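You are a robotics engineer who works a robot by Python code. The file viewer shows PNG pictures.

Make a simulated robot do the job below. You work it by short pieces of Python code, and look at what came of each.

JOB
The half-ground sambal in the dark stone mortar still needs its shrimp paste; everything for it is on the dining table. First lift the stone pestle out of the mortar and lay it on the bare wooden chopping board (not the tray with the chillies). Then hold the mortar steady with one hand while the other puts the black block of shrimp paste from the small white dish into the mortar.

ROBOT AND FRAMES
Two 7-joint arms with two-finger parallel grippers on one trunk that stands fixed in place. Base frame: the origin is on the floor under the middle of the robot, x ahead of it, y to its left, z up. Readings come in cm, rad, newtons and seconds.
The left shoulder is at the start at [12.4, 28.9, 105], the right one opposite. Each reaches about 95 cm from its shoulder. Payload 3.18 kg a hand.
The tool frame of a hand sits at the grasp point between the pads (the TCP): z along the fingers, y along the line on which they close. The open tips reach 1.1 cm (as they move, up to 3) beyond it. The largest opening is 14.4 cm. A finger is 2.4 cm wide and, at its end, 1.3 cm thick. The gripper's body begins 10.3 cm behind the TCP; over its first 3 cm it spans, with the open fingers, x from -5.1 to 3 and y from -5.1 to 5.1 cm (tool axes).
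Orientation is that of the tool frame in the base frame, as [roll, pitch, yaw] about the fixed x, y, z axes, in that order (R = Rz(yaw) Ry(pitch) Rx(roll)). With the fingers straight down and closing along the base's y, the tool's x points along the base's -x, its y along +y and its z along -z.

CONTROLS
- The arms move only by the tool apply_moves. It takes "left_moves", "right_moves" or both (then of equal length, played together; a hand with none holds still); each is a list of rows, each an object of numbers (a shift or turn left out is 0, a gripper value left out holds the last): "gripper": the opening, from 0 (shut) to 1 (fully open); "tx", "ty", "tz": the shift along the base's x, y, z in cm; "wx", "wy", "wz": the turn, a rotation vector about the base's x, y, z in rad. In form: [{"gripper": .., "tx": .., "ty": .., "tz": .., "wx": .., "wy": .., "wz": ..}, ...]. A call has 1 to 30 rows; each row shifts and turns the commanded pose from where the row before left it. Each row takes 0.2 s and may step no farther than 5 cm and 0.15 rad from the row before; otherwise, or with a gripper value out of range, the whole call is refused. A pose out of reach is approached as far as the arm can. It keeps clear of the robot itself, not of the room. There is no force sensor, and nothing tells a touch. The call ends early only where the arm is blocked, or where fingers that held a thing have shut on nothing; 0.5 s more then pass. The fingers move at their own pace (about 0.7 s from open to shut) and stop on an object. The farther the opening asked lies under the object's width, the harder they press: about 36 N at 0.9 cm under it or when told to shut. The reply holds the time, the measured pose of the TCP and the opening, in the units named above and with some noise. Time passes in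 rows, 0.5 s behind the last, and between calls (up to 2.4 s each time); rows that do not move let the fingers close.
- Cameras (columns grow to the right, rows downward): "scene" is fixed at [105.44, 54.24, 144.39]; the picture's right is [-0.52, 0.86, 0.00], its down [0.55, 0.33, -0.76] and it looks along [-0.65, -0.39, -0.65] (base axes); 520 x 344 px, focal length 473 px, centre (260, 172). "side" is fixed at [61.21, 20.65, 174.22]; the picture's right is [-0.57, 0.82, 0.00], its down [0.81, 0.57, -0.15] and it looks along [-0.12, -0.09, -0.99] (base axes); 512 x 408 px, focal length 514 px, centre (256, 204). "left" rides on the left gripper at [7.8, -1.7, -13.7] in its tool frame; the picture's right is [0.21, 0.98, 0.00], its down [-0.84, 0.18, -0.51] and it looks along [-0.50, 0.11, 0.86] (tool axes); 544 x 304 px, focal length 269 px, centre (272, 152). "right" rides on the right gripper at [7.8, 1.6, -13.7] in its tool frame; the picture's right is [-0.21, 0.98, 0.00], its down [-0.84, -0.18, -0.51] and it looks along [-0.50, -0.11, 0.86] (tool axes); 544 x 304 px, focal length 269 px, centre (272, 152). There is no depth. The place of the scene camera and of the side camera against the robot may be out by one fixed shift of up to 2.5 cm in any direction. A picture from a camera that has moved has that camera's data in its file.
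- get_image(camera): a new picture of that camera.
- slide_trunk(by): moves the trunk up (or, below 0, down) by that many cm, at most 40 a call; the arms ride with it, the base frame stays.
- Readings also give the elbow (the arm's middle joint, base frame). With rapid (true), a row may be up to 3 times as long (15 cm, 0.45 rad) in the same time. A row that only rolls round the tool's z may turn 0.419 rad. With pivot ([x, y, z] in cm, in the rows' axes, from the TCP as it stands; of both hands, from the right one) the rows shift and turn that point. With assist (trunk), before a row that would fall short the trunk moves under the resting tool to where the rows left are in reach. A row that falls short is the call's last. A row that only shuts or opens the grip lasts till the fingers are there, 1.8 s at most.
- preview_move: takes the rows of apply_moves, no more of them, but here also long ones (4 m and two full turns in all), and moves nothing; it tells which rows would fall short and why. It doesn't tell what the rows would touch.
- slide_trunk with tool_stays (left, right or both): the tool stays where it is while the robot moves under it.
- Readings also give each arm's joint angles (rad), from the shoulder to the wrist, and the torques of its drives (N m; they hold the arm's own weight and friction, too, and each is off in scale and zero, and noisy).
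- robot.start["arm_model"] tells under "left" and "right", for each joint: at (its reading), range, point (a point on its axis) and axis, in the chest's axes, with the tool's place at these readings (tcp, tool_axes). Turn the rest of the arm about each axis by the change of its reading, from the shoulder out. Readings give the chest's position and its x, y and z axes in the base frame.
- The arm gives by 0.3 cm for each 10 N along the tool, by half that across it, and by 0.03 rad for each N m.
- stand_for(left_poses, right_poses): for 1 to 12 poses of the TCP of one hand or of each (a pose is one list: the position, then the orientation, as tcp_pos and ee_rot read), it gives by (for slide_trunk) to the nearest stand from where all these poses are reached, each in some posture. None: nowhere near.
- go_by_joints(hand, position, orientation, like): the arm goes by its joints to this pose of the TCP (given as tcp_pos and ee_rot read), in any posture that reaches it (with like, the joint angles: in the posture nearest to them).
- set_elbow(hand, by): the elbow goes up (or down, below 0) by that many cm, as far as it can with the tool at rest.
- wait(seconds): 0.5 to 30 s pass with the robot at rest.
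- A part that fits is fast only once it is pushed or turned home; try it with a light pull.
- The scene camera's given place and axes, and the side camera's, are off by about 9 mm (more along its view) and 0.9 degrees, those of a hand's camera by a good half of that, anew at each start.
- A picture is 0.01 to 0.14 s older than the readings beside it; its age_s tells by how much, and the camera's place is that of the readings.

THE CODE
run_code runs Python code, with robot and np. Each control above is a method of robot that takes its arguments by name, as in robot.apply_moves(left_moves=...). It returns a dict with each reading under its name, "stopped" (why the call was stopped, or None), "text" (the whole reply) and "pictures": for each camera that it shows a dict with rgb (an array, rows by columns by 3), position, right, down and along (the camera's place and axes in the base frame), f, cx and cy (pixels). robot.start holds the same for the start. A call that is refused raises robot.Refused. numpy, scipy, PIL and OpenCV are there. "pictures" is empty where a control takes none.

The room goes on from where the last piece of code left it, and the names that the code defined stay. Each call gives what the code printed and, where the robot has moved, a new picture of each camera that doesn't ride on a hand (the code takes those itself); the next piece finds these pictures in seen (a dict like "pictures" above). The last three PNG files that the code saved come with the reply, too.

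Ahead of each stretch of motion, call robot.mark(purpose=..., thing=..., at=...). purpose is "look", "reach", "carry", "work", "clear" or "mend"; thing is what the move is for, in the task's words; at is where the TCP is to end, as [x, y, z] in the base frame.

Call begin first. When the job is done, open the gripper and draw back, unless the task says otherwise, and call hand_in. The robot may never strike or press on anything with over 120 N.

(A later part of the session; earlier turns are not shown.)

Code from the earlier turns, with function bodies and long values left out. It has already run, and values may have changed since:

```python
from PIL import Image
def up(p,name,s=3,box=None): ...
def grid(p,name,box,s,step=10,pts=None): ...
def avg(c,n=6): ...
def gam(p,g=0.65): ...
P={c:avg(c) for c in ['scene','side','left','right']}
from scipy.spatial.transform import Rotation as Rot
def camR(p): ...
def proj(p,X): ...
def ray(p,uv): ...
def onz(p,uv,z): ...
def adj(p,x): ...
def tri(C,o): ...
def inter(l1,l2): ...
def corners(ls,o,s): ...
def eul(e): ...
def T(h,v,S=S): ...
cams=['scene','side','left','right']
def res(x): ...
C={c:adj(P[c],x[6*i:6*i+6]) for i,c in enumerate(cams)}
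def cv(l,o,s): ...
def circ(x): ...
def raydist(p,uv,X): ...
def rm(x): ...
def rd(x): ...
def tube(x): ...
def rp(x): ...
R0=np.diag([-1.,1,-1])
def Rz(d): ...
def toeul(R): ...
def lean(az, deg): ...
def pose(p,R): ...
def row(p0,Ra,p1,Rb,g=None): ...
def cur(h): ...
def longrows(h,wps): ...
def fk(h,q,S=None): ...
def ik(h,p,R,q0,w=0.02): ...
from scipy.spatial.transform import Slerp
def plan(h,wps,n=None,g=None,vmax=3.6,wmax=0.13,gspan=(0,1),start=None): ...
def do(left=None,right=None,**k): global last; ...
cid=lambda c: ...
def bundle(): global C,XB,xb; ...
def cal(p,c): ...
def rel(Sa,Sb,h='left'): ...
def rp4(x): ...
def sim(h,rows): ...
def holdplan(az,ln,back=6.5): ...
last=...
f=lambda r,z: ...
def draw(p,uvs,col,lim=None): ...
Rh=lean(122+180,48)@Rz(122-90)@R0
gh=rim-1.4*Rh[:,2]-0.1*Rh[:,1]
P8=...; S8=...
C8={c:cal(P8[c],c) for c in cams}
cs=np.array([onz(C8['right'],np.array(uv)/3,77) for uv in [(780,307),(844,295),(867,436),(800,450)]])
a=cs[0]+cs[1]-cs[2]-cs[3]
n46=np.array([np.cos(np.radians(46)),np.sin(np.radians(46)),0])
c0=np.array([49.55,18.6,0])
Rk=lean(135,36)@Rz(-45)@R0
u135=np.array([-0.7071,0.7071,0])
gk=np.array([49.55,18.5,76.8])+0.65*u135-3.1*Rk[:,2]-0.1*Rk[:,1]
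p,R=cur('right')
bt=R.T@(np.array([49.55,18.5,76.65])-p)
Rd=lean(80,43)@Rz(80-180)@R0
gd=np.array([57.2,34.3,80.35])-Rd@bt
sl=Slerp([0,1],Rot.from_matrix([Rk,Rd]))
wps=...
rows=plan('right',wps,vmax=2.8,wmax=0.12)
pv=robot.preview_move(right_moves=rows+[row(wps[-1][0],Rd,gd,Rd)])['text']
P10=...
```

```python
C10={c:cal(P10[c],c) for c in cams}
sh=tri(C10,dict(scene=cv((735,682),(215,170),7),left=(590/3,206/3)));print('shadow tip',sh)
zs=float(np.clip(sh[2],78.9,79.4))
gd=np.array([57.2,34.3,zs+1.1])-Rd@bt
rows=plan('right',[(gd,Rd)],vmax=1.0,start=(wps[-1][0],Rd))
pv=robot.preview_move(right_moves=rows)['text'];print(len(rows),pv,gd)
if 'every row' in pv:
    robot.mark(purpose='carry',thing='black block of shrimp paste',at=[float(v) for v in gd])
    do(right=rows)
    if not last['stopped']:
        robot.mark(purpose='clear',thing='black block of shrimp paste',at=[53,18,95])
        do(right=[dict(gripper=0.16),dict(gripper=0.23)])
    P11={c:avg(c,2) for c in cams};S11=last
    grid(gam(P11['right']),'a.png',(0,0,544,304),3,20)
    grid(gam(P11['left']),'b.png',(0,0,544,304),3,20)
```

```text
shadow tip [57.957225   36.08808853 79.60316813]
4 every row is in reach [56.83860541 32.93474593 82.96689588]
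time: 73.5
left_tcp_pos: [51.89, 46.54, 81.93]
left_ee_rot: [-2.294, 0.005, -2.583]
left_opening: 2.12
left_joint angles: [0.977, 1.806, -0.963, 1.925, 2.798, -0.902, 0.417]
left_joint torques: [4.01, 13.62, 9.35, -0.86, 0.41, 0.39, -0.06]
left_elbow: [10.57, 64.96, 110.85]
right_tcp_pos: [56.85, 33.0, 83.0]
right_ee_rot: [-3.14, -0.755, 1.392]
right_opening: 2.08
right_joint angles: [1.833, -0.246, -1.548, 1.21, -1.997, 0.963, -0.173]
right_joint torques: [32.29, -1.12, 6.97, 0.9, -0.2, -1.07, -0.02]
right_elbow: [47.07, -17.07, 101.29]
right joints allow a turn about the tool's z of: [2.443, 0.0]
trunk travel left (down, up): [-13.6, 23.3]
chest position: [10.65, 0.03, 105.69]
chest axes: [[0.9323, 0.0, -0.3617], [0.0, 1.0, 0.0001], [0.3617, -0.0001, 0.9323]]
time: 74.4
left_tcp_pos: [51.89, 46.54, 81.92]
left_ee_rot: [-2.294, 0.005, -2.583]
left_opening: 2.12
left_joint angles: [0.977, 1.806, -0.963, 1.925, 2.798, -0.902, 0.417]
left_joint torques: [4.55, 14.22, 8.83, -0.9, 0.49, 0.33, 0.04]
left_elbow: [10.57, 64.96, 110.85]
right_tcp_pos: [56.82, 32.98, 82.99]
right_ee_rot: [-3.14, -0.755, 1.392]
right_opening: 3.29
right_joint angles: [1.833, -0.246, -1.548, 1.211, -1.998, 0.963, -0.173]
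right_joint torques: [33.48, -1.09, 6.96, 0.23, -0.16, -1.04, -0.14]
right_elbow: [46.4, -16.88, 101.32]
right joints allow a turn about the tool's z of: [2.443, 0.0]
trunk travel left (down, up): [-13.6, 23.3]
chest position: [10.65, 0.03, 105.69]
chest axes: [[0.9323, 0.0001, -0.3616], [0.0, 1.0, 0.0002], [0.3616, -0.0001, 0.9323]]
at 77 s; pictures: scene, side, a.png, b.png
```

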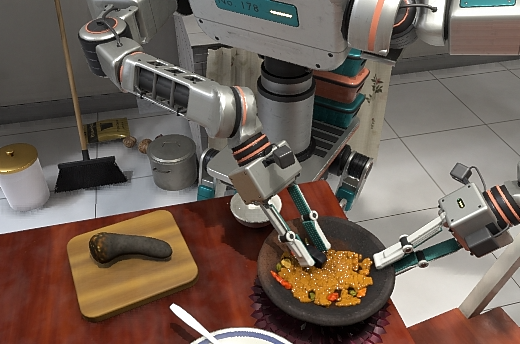

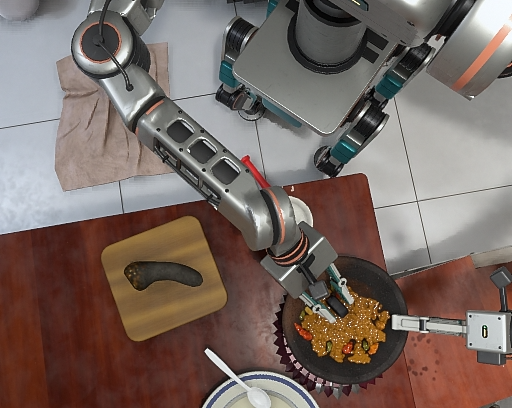

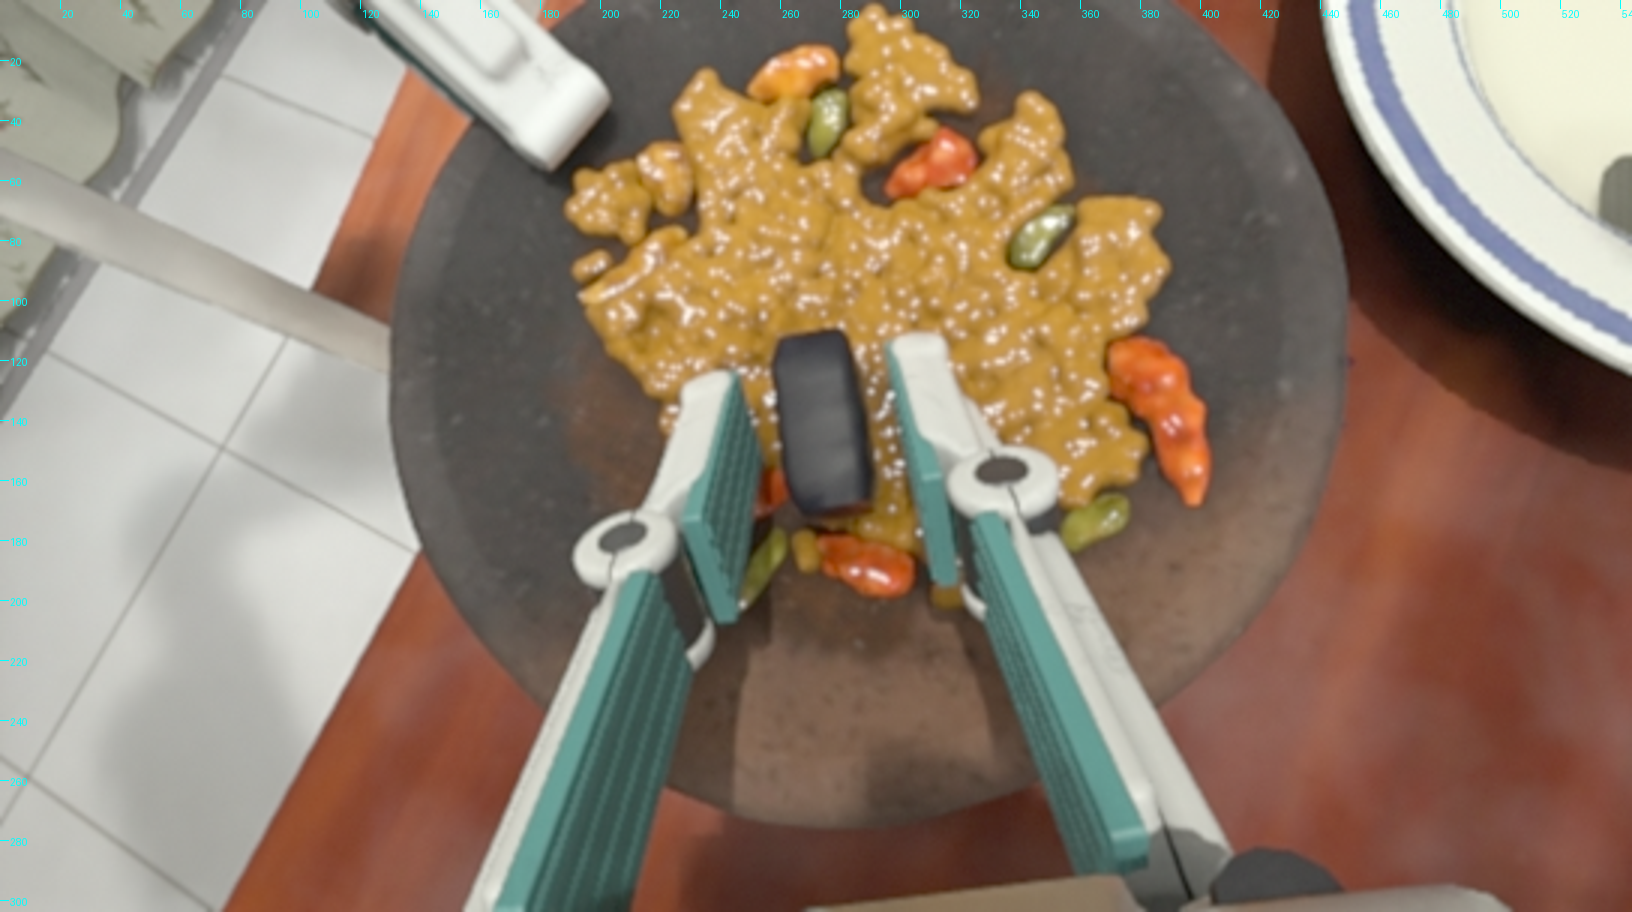

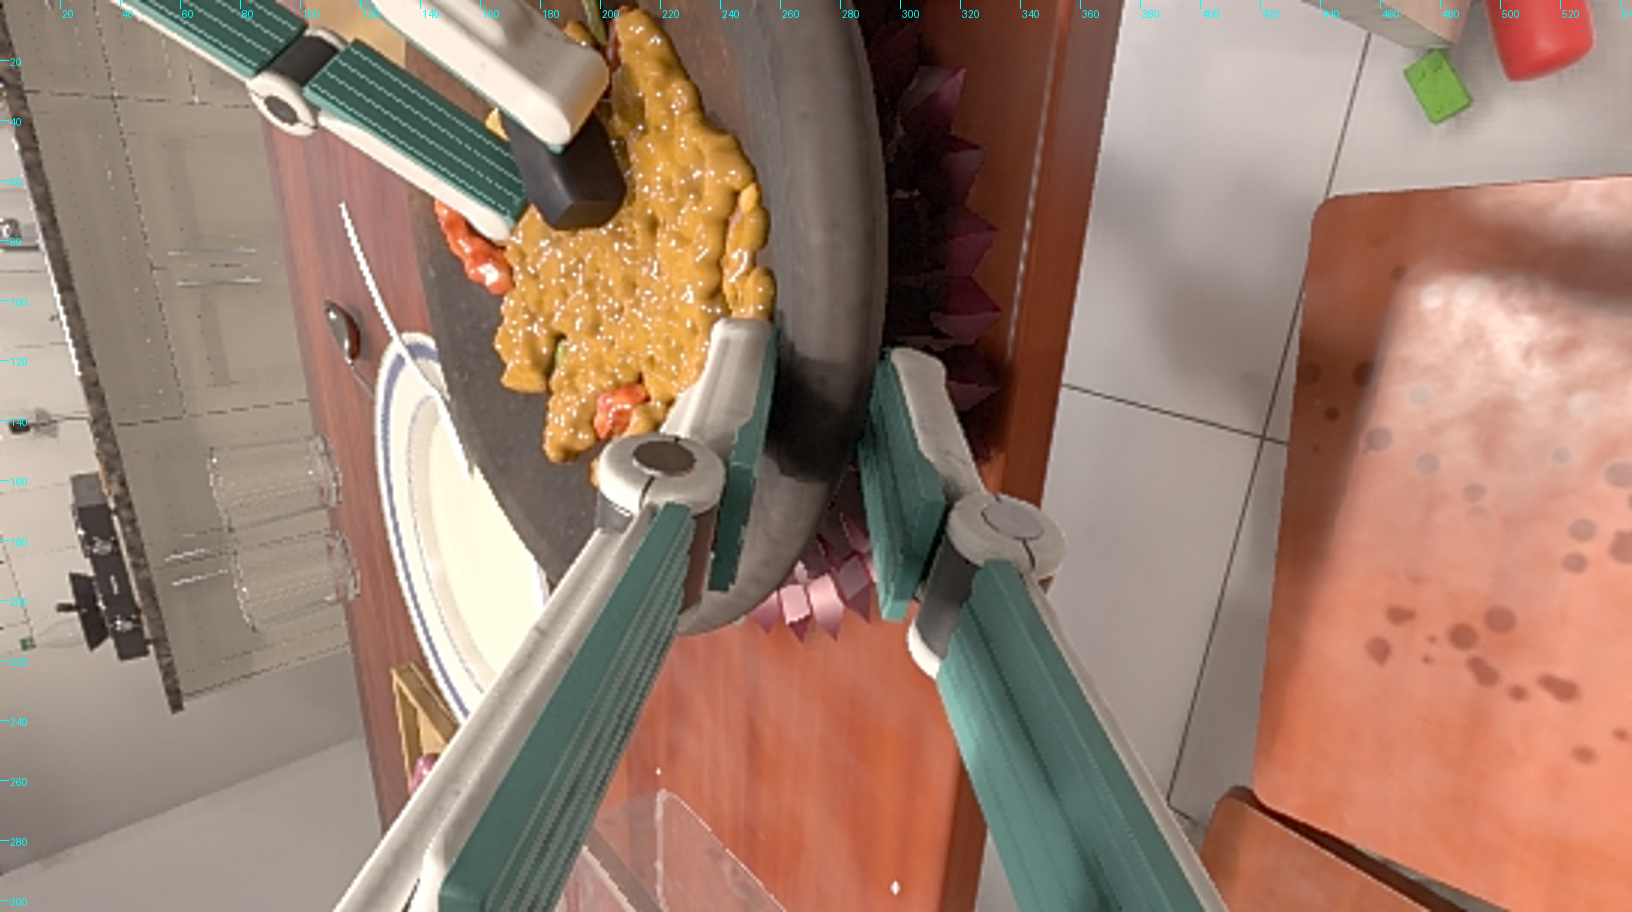

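```python
p,R=cur('right');er=np.array([53,18,95.])
rows=plan('right',[(p-4*Rd[:,2]+[0,0,1],Rd),(er,lean(80,33)@Rz(-100)@R0)],g=10,gspan=(0.35,1))
pl,Rl=cur('left');Rz32=Rz(32)@R0
el=np.array([47.5,52.5,95.])
wl=[(gh-4.5*Rh[:,2],lean(302,43)@Rz32),(el,lean(302,22)@Rz32)]
rl=[dict(gripper=0.17),dict(gripper=0.27)]+plan('left',wl,start=(gh,Rh),vmax=3.0)
for i,r in enumerate(rl[2:]): r['gripper']=float(np.interp(i,[0,2,len(rl)-3],[0.29,0.36,0.7]))
pv=robot.preview_move(right_moves=rows)['text'];pv2=robot.preview_move(left_moves=rl)['text'];print(pv,pv2)
o=sim('left',rl);print([a[2].tolist() for a in o])
if 'every row' in pv and 'every row' in pv2 and min(a[2][2] for a in o)>108:
    robot.mark(purpose='clear',thing='black block of shrimp paste',at=er.tolist())
    do(right=rows)
    robot.mark(purpose='clear',thing='stone mortar',at=el.tolist())
    do(left=rl)
    P12={c:avg(c,3) for c in cams}
    grid(gam(P12['scene']),'a.png',(50,160,450,344),4)
    grid(gam(P12['side']),'b.png',(90,165,440,408),4)
    dd=np.abs(P12['side']['rgb']-P['side']['rgb']);Image.fromarray(np.clip(dd*3,0,255).astype(np.uint8)).resize((1024,816)).save('c.png')
```

```text
every row is in reach every row is in reach
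[[11.0, 65.0, 111.0], [11.0, 65.0, 111.0], [10.0, 65.0, 111.0], [10.0, 64.0, 113.0], [9.0, 64.0, 114.0], [8.0, 63.0, 117.0], [8.0, 62.0, 119.0], [9.0, 61.0, 122.0], [9.0, 60.0, 123.0], [9.0, 60.0, 124.0]]
time: 82.2
left_tcp_pos: [51.89, 46.54, 81.92]
left_ee_rot: [-2.294, 0.005, -2.583]
left_opening: 2.12
left_joint angles: [0.977, 1.806, -0.963, 1.925, 2.8, -0.902, 0.415]
left_joint torques: [4.53, 14.67, 8.86, -0.68, 0.47, 0.21, -0.07]
left_elbow: [10.57, 64.96, 110.85]
right_tcp_pos: [53.07, 17.99, 94.99]
right_ee_rot: [-3.141, -0.573, 1.394]
right_opening: 9.95
right_joint angles: [2.129, 0.086, -1.47, 1.656, -1.855, 1.307, -0.148]
right_joint torques: [32.73, 1.33, 7.4, -3.81, -0.12, -0.68, -0.2]
right_elbow: [48.39, -28.74, 111.87]
right joints allow a turn about the tool's z of: [3.665, -2.793]
trunk travel left (down, up): [-13.6, 23.3]
chest position: [10.65, 0.02, 105.69]
chest axes: [[0.9323, 0.0, -0.3617], [0.0, 1.0, 0.0002], [0.3617, -0.0002, 0.9323]]
time: 85.0
left_tcp_pos: [47.53, 52.59, 95.18]
left_ee_rot: [-2.757, 0.0, -2.582]
left_opening: 10.13
left_joint angles: [0.778, 2.051, -0.41, 1.908, 2.735, -1.464, 1.033]
left_joint torques: [4.81, 15.94, 10.5, -3.93, 0.69, 0.48, -0.17]
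left_elbow: [9.01, 61.8, 120.45]
right_tcp_pos: [53.08, 18.04, 94.98]
right_ee_rot: [-3.139, -0.573, 1.396]
right_opening: 9.95
right_joint angles: [2.129, 0.084, -1.47, 1.655, -1.855, 1.307, -0.15]
right_joint torques: [32.37, 2.52, 7.19, -3.84, -0.24, -0.89, -0.09]
right_elbow: [48.39, -28.74, 111.87]
left joints allow a turn about the tool's z of: [4.538, -2.094]
trunk travel left (down, up): [-13.6, 23.3]
chest position: [10.66, 0.04, 105.7]
chest axes: [[0.9324, 0.0, -0.3614], [0.0, 1.0, 0.0], [0.3614, 0.0, 0.9324]]
at 85 s; pictures: scene, side, a.png, b.png, c.png
```

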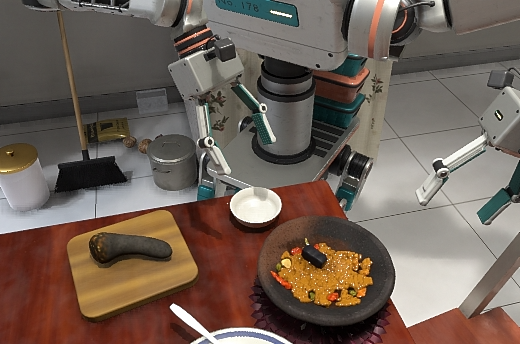

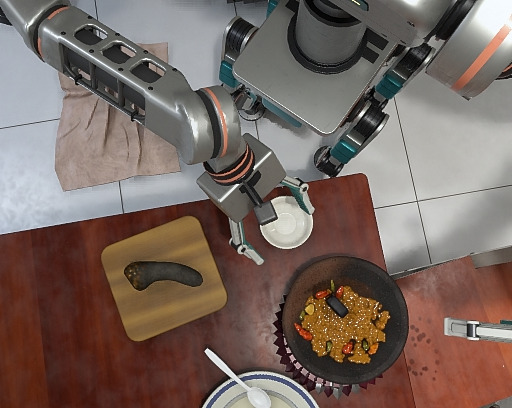

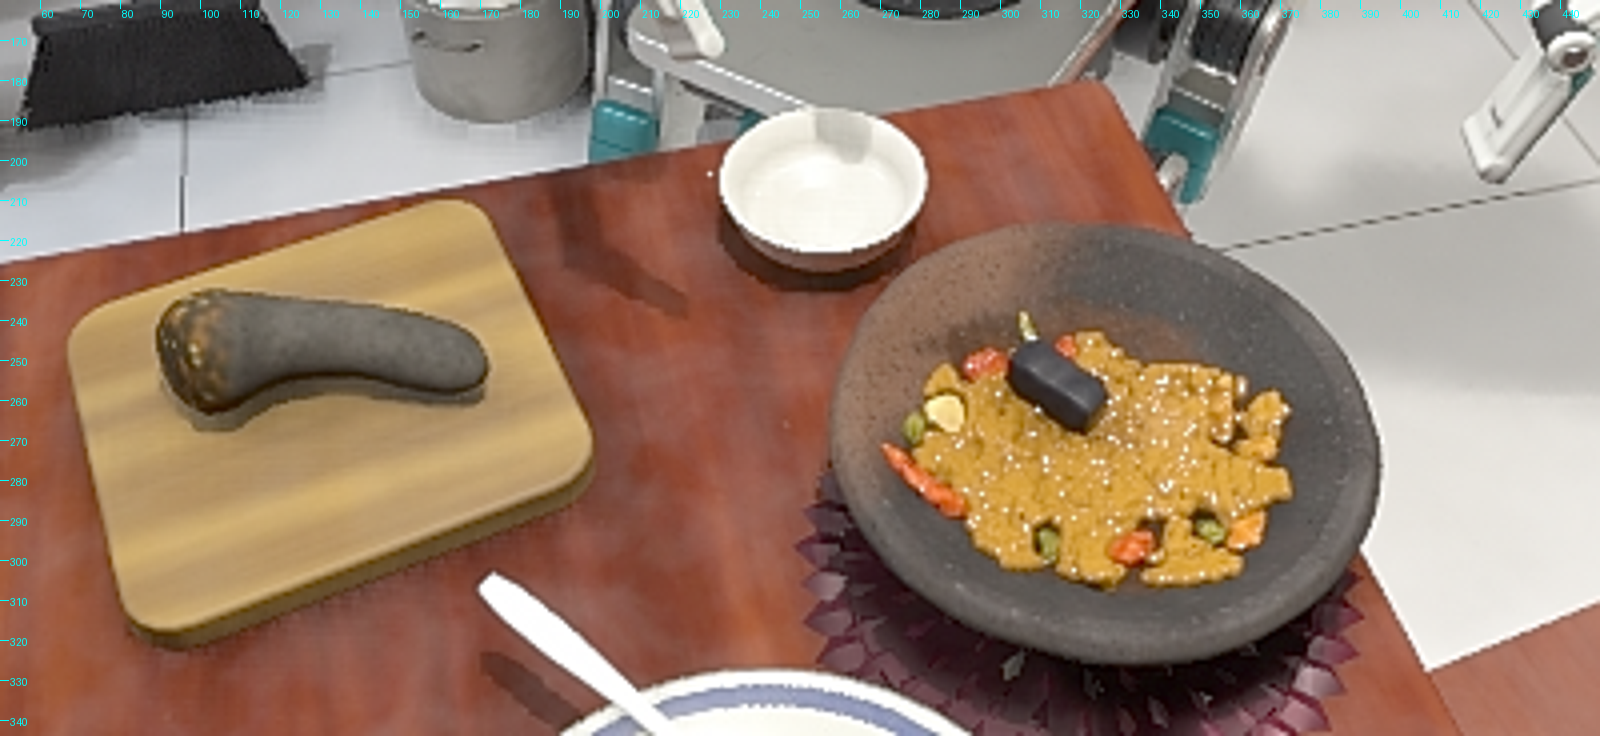

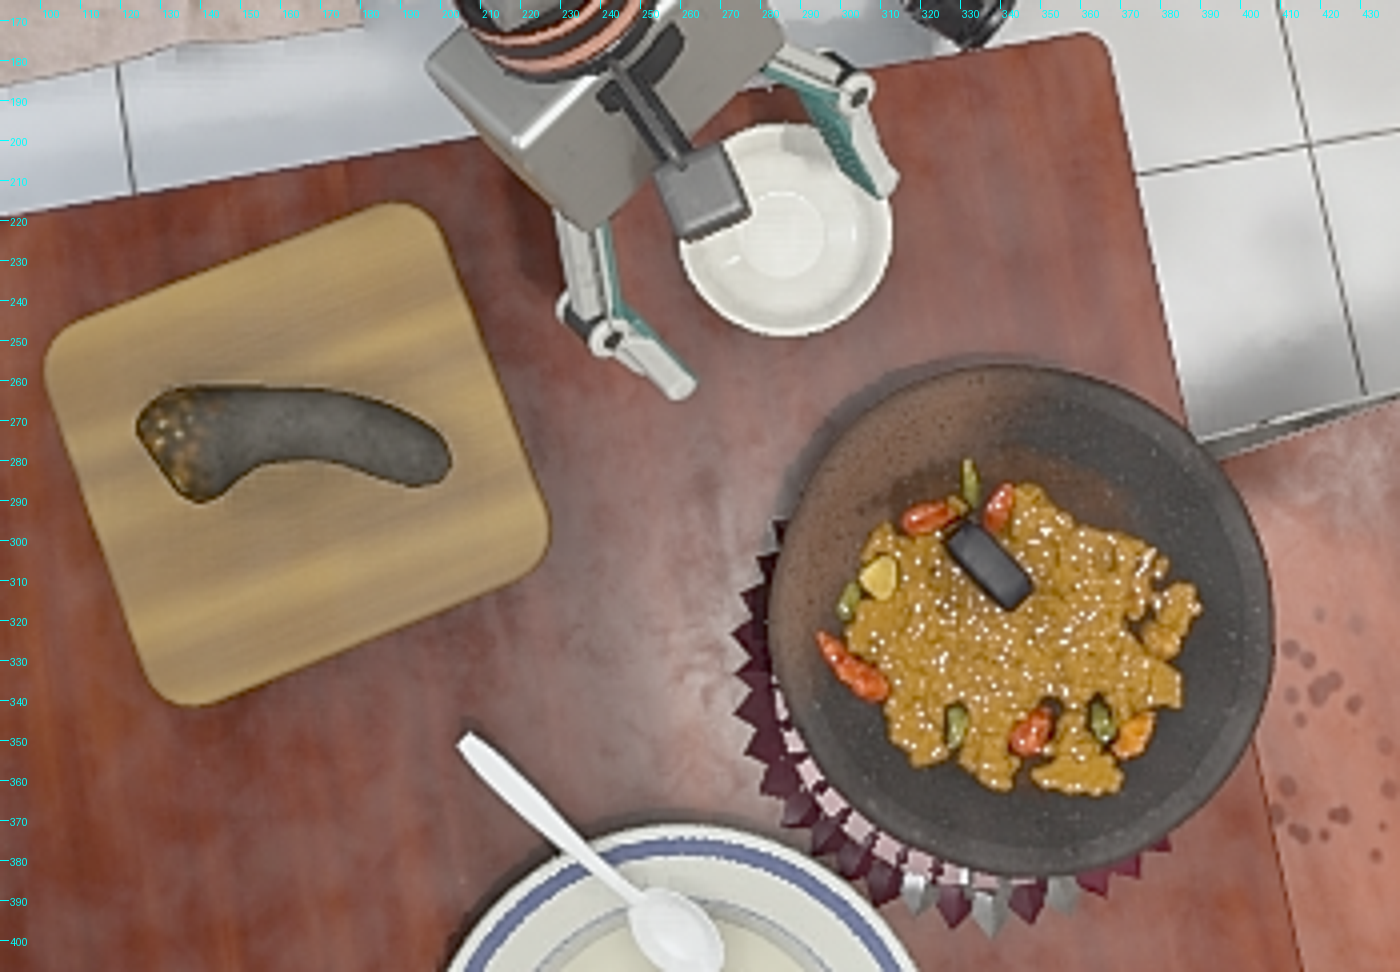

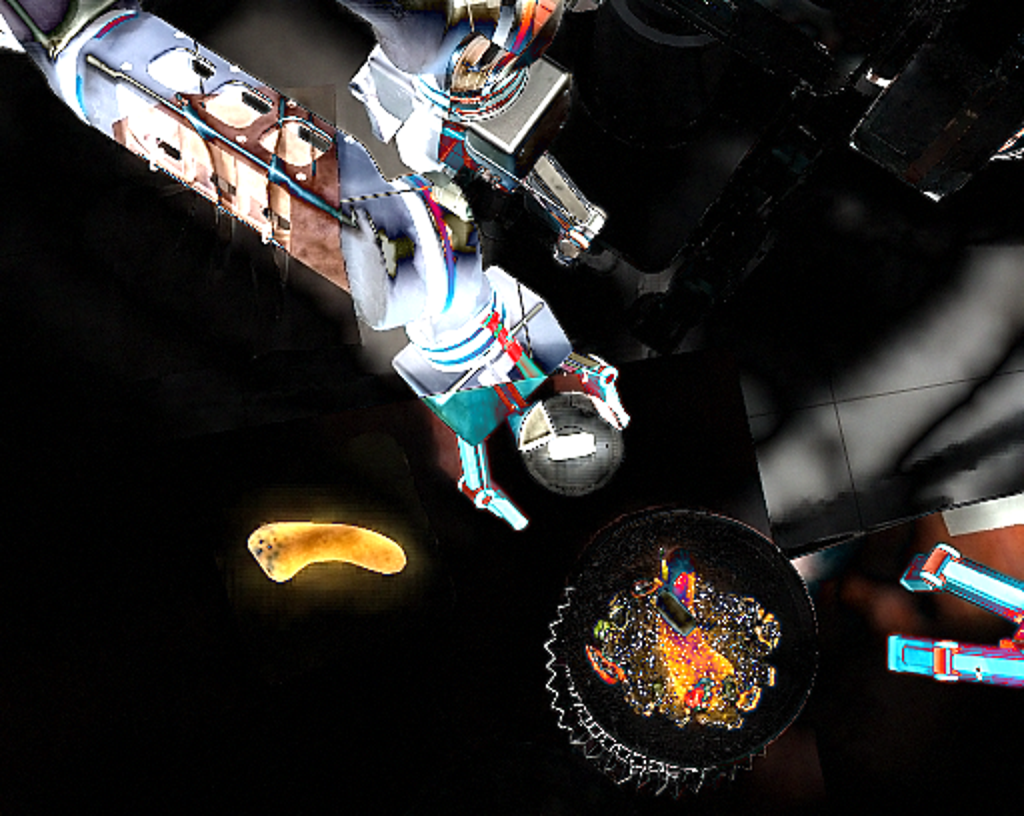

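Request:
hand_in()

```text
Handed in.
```

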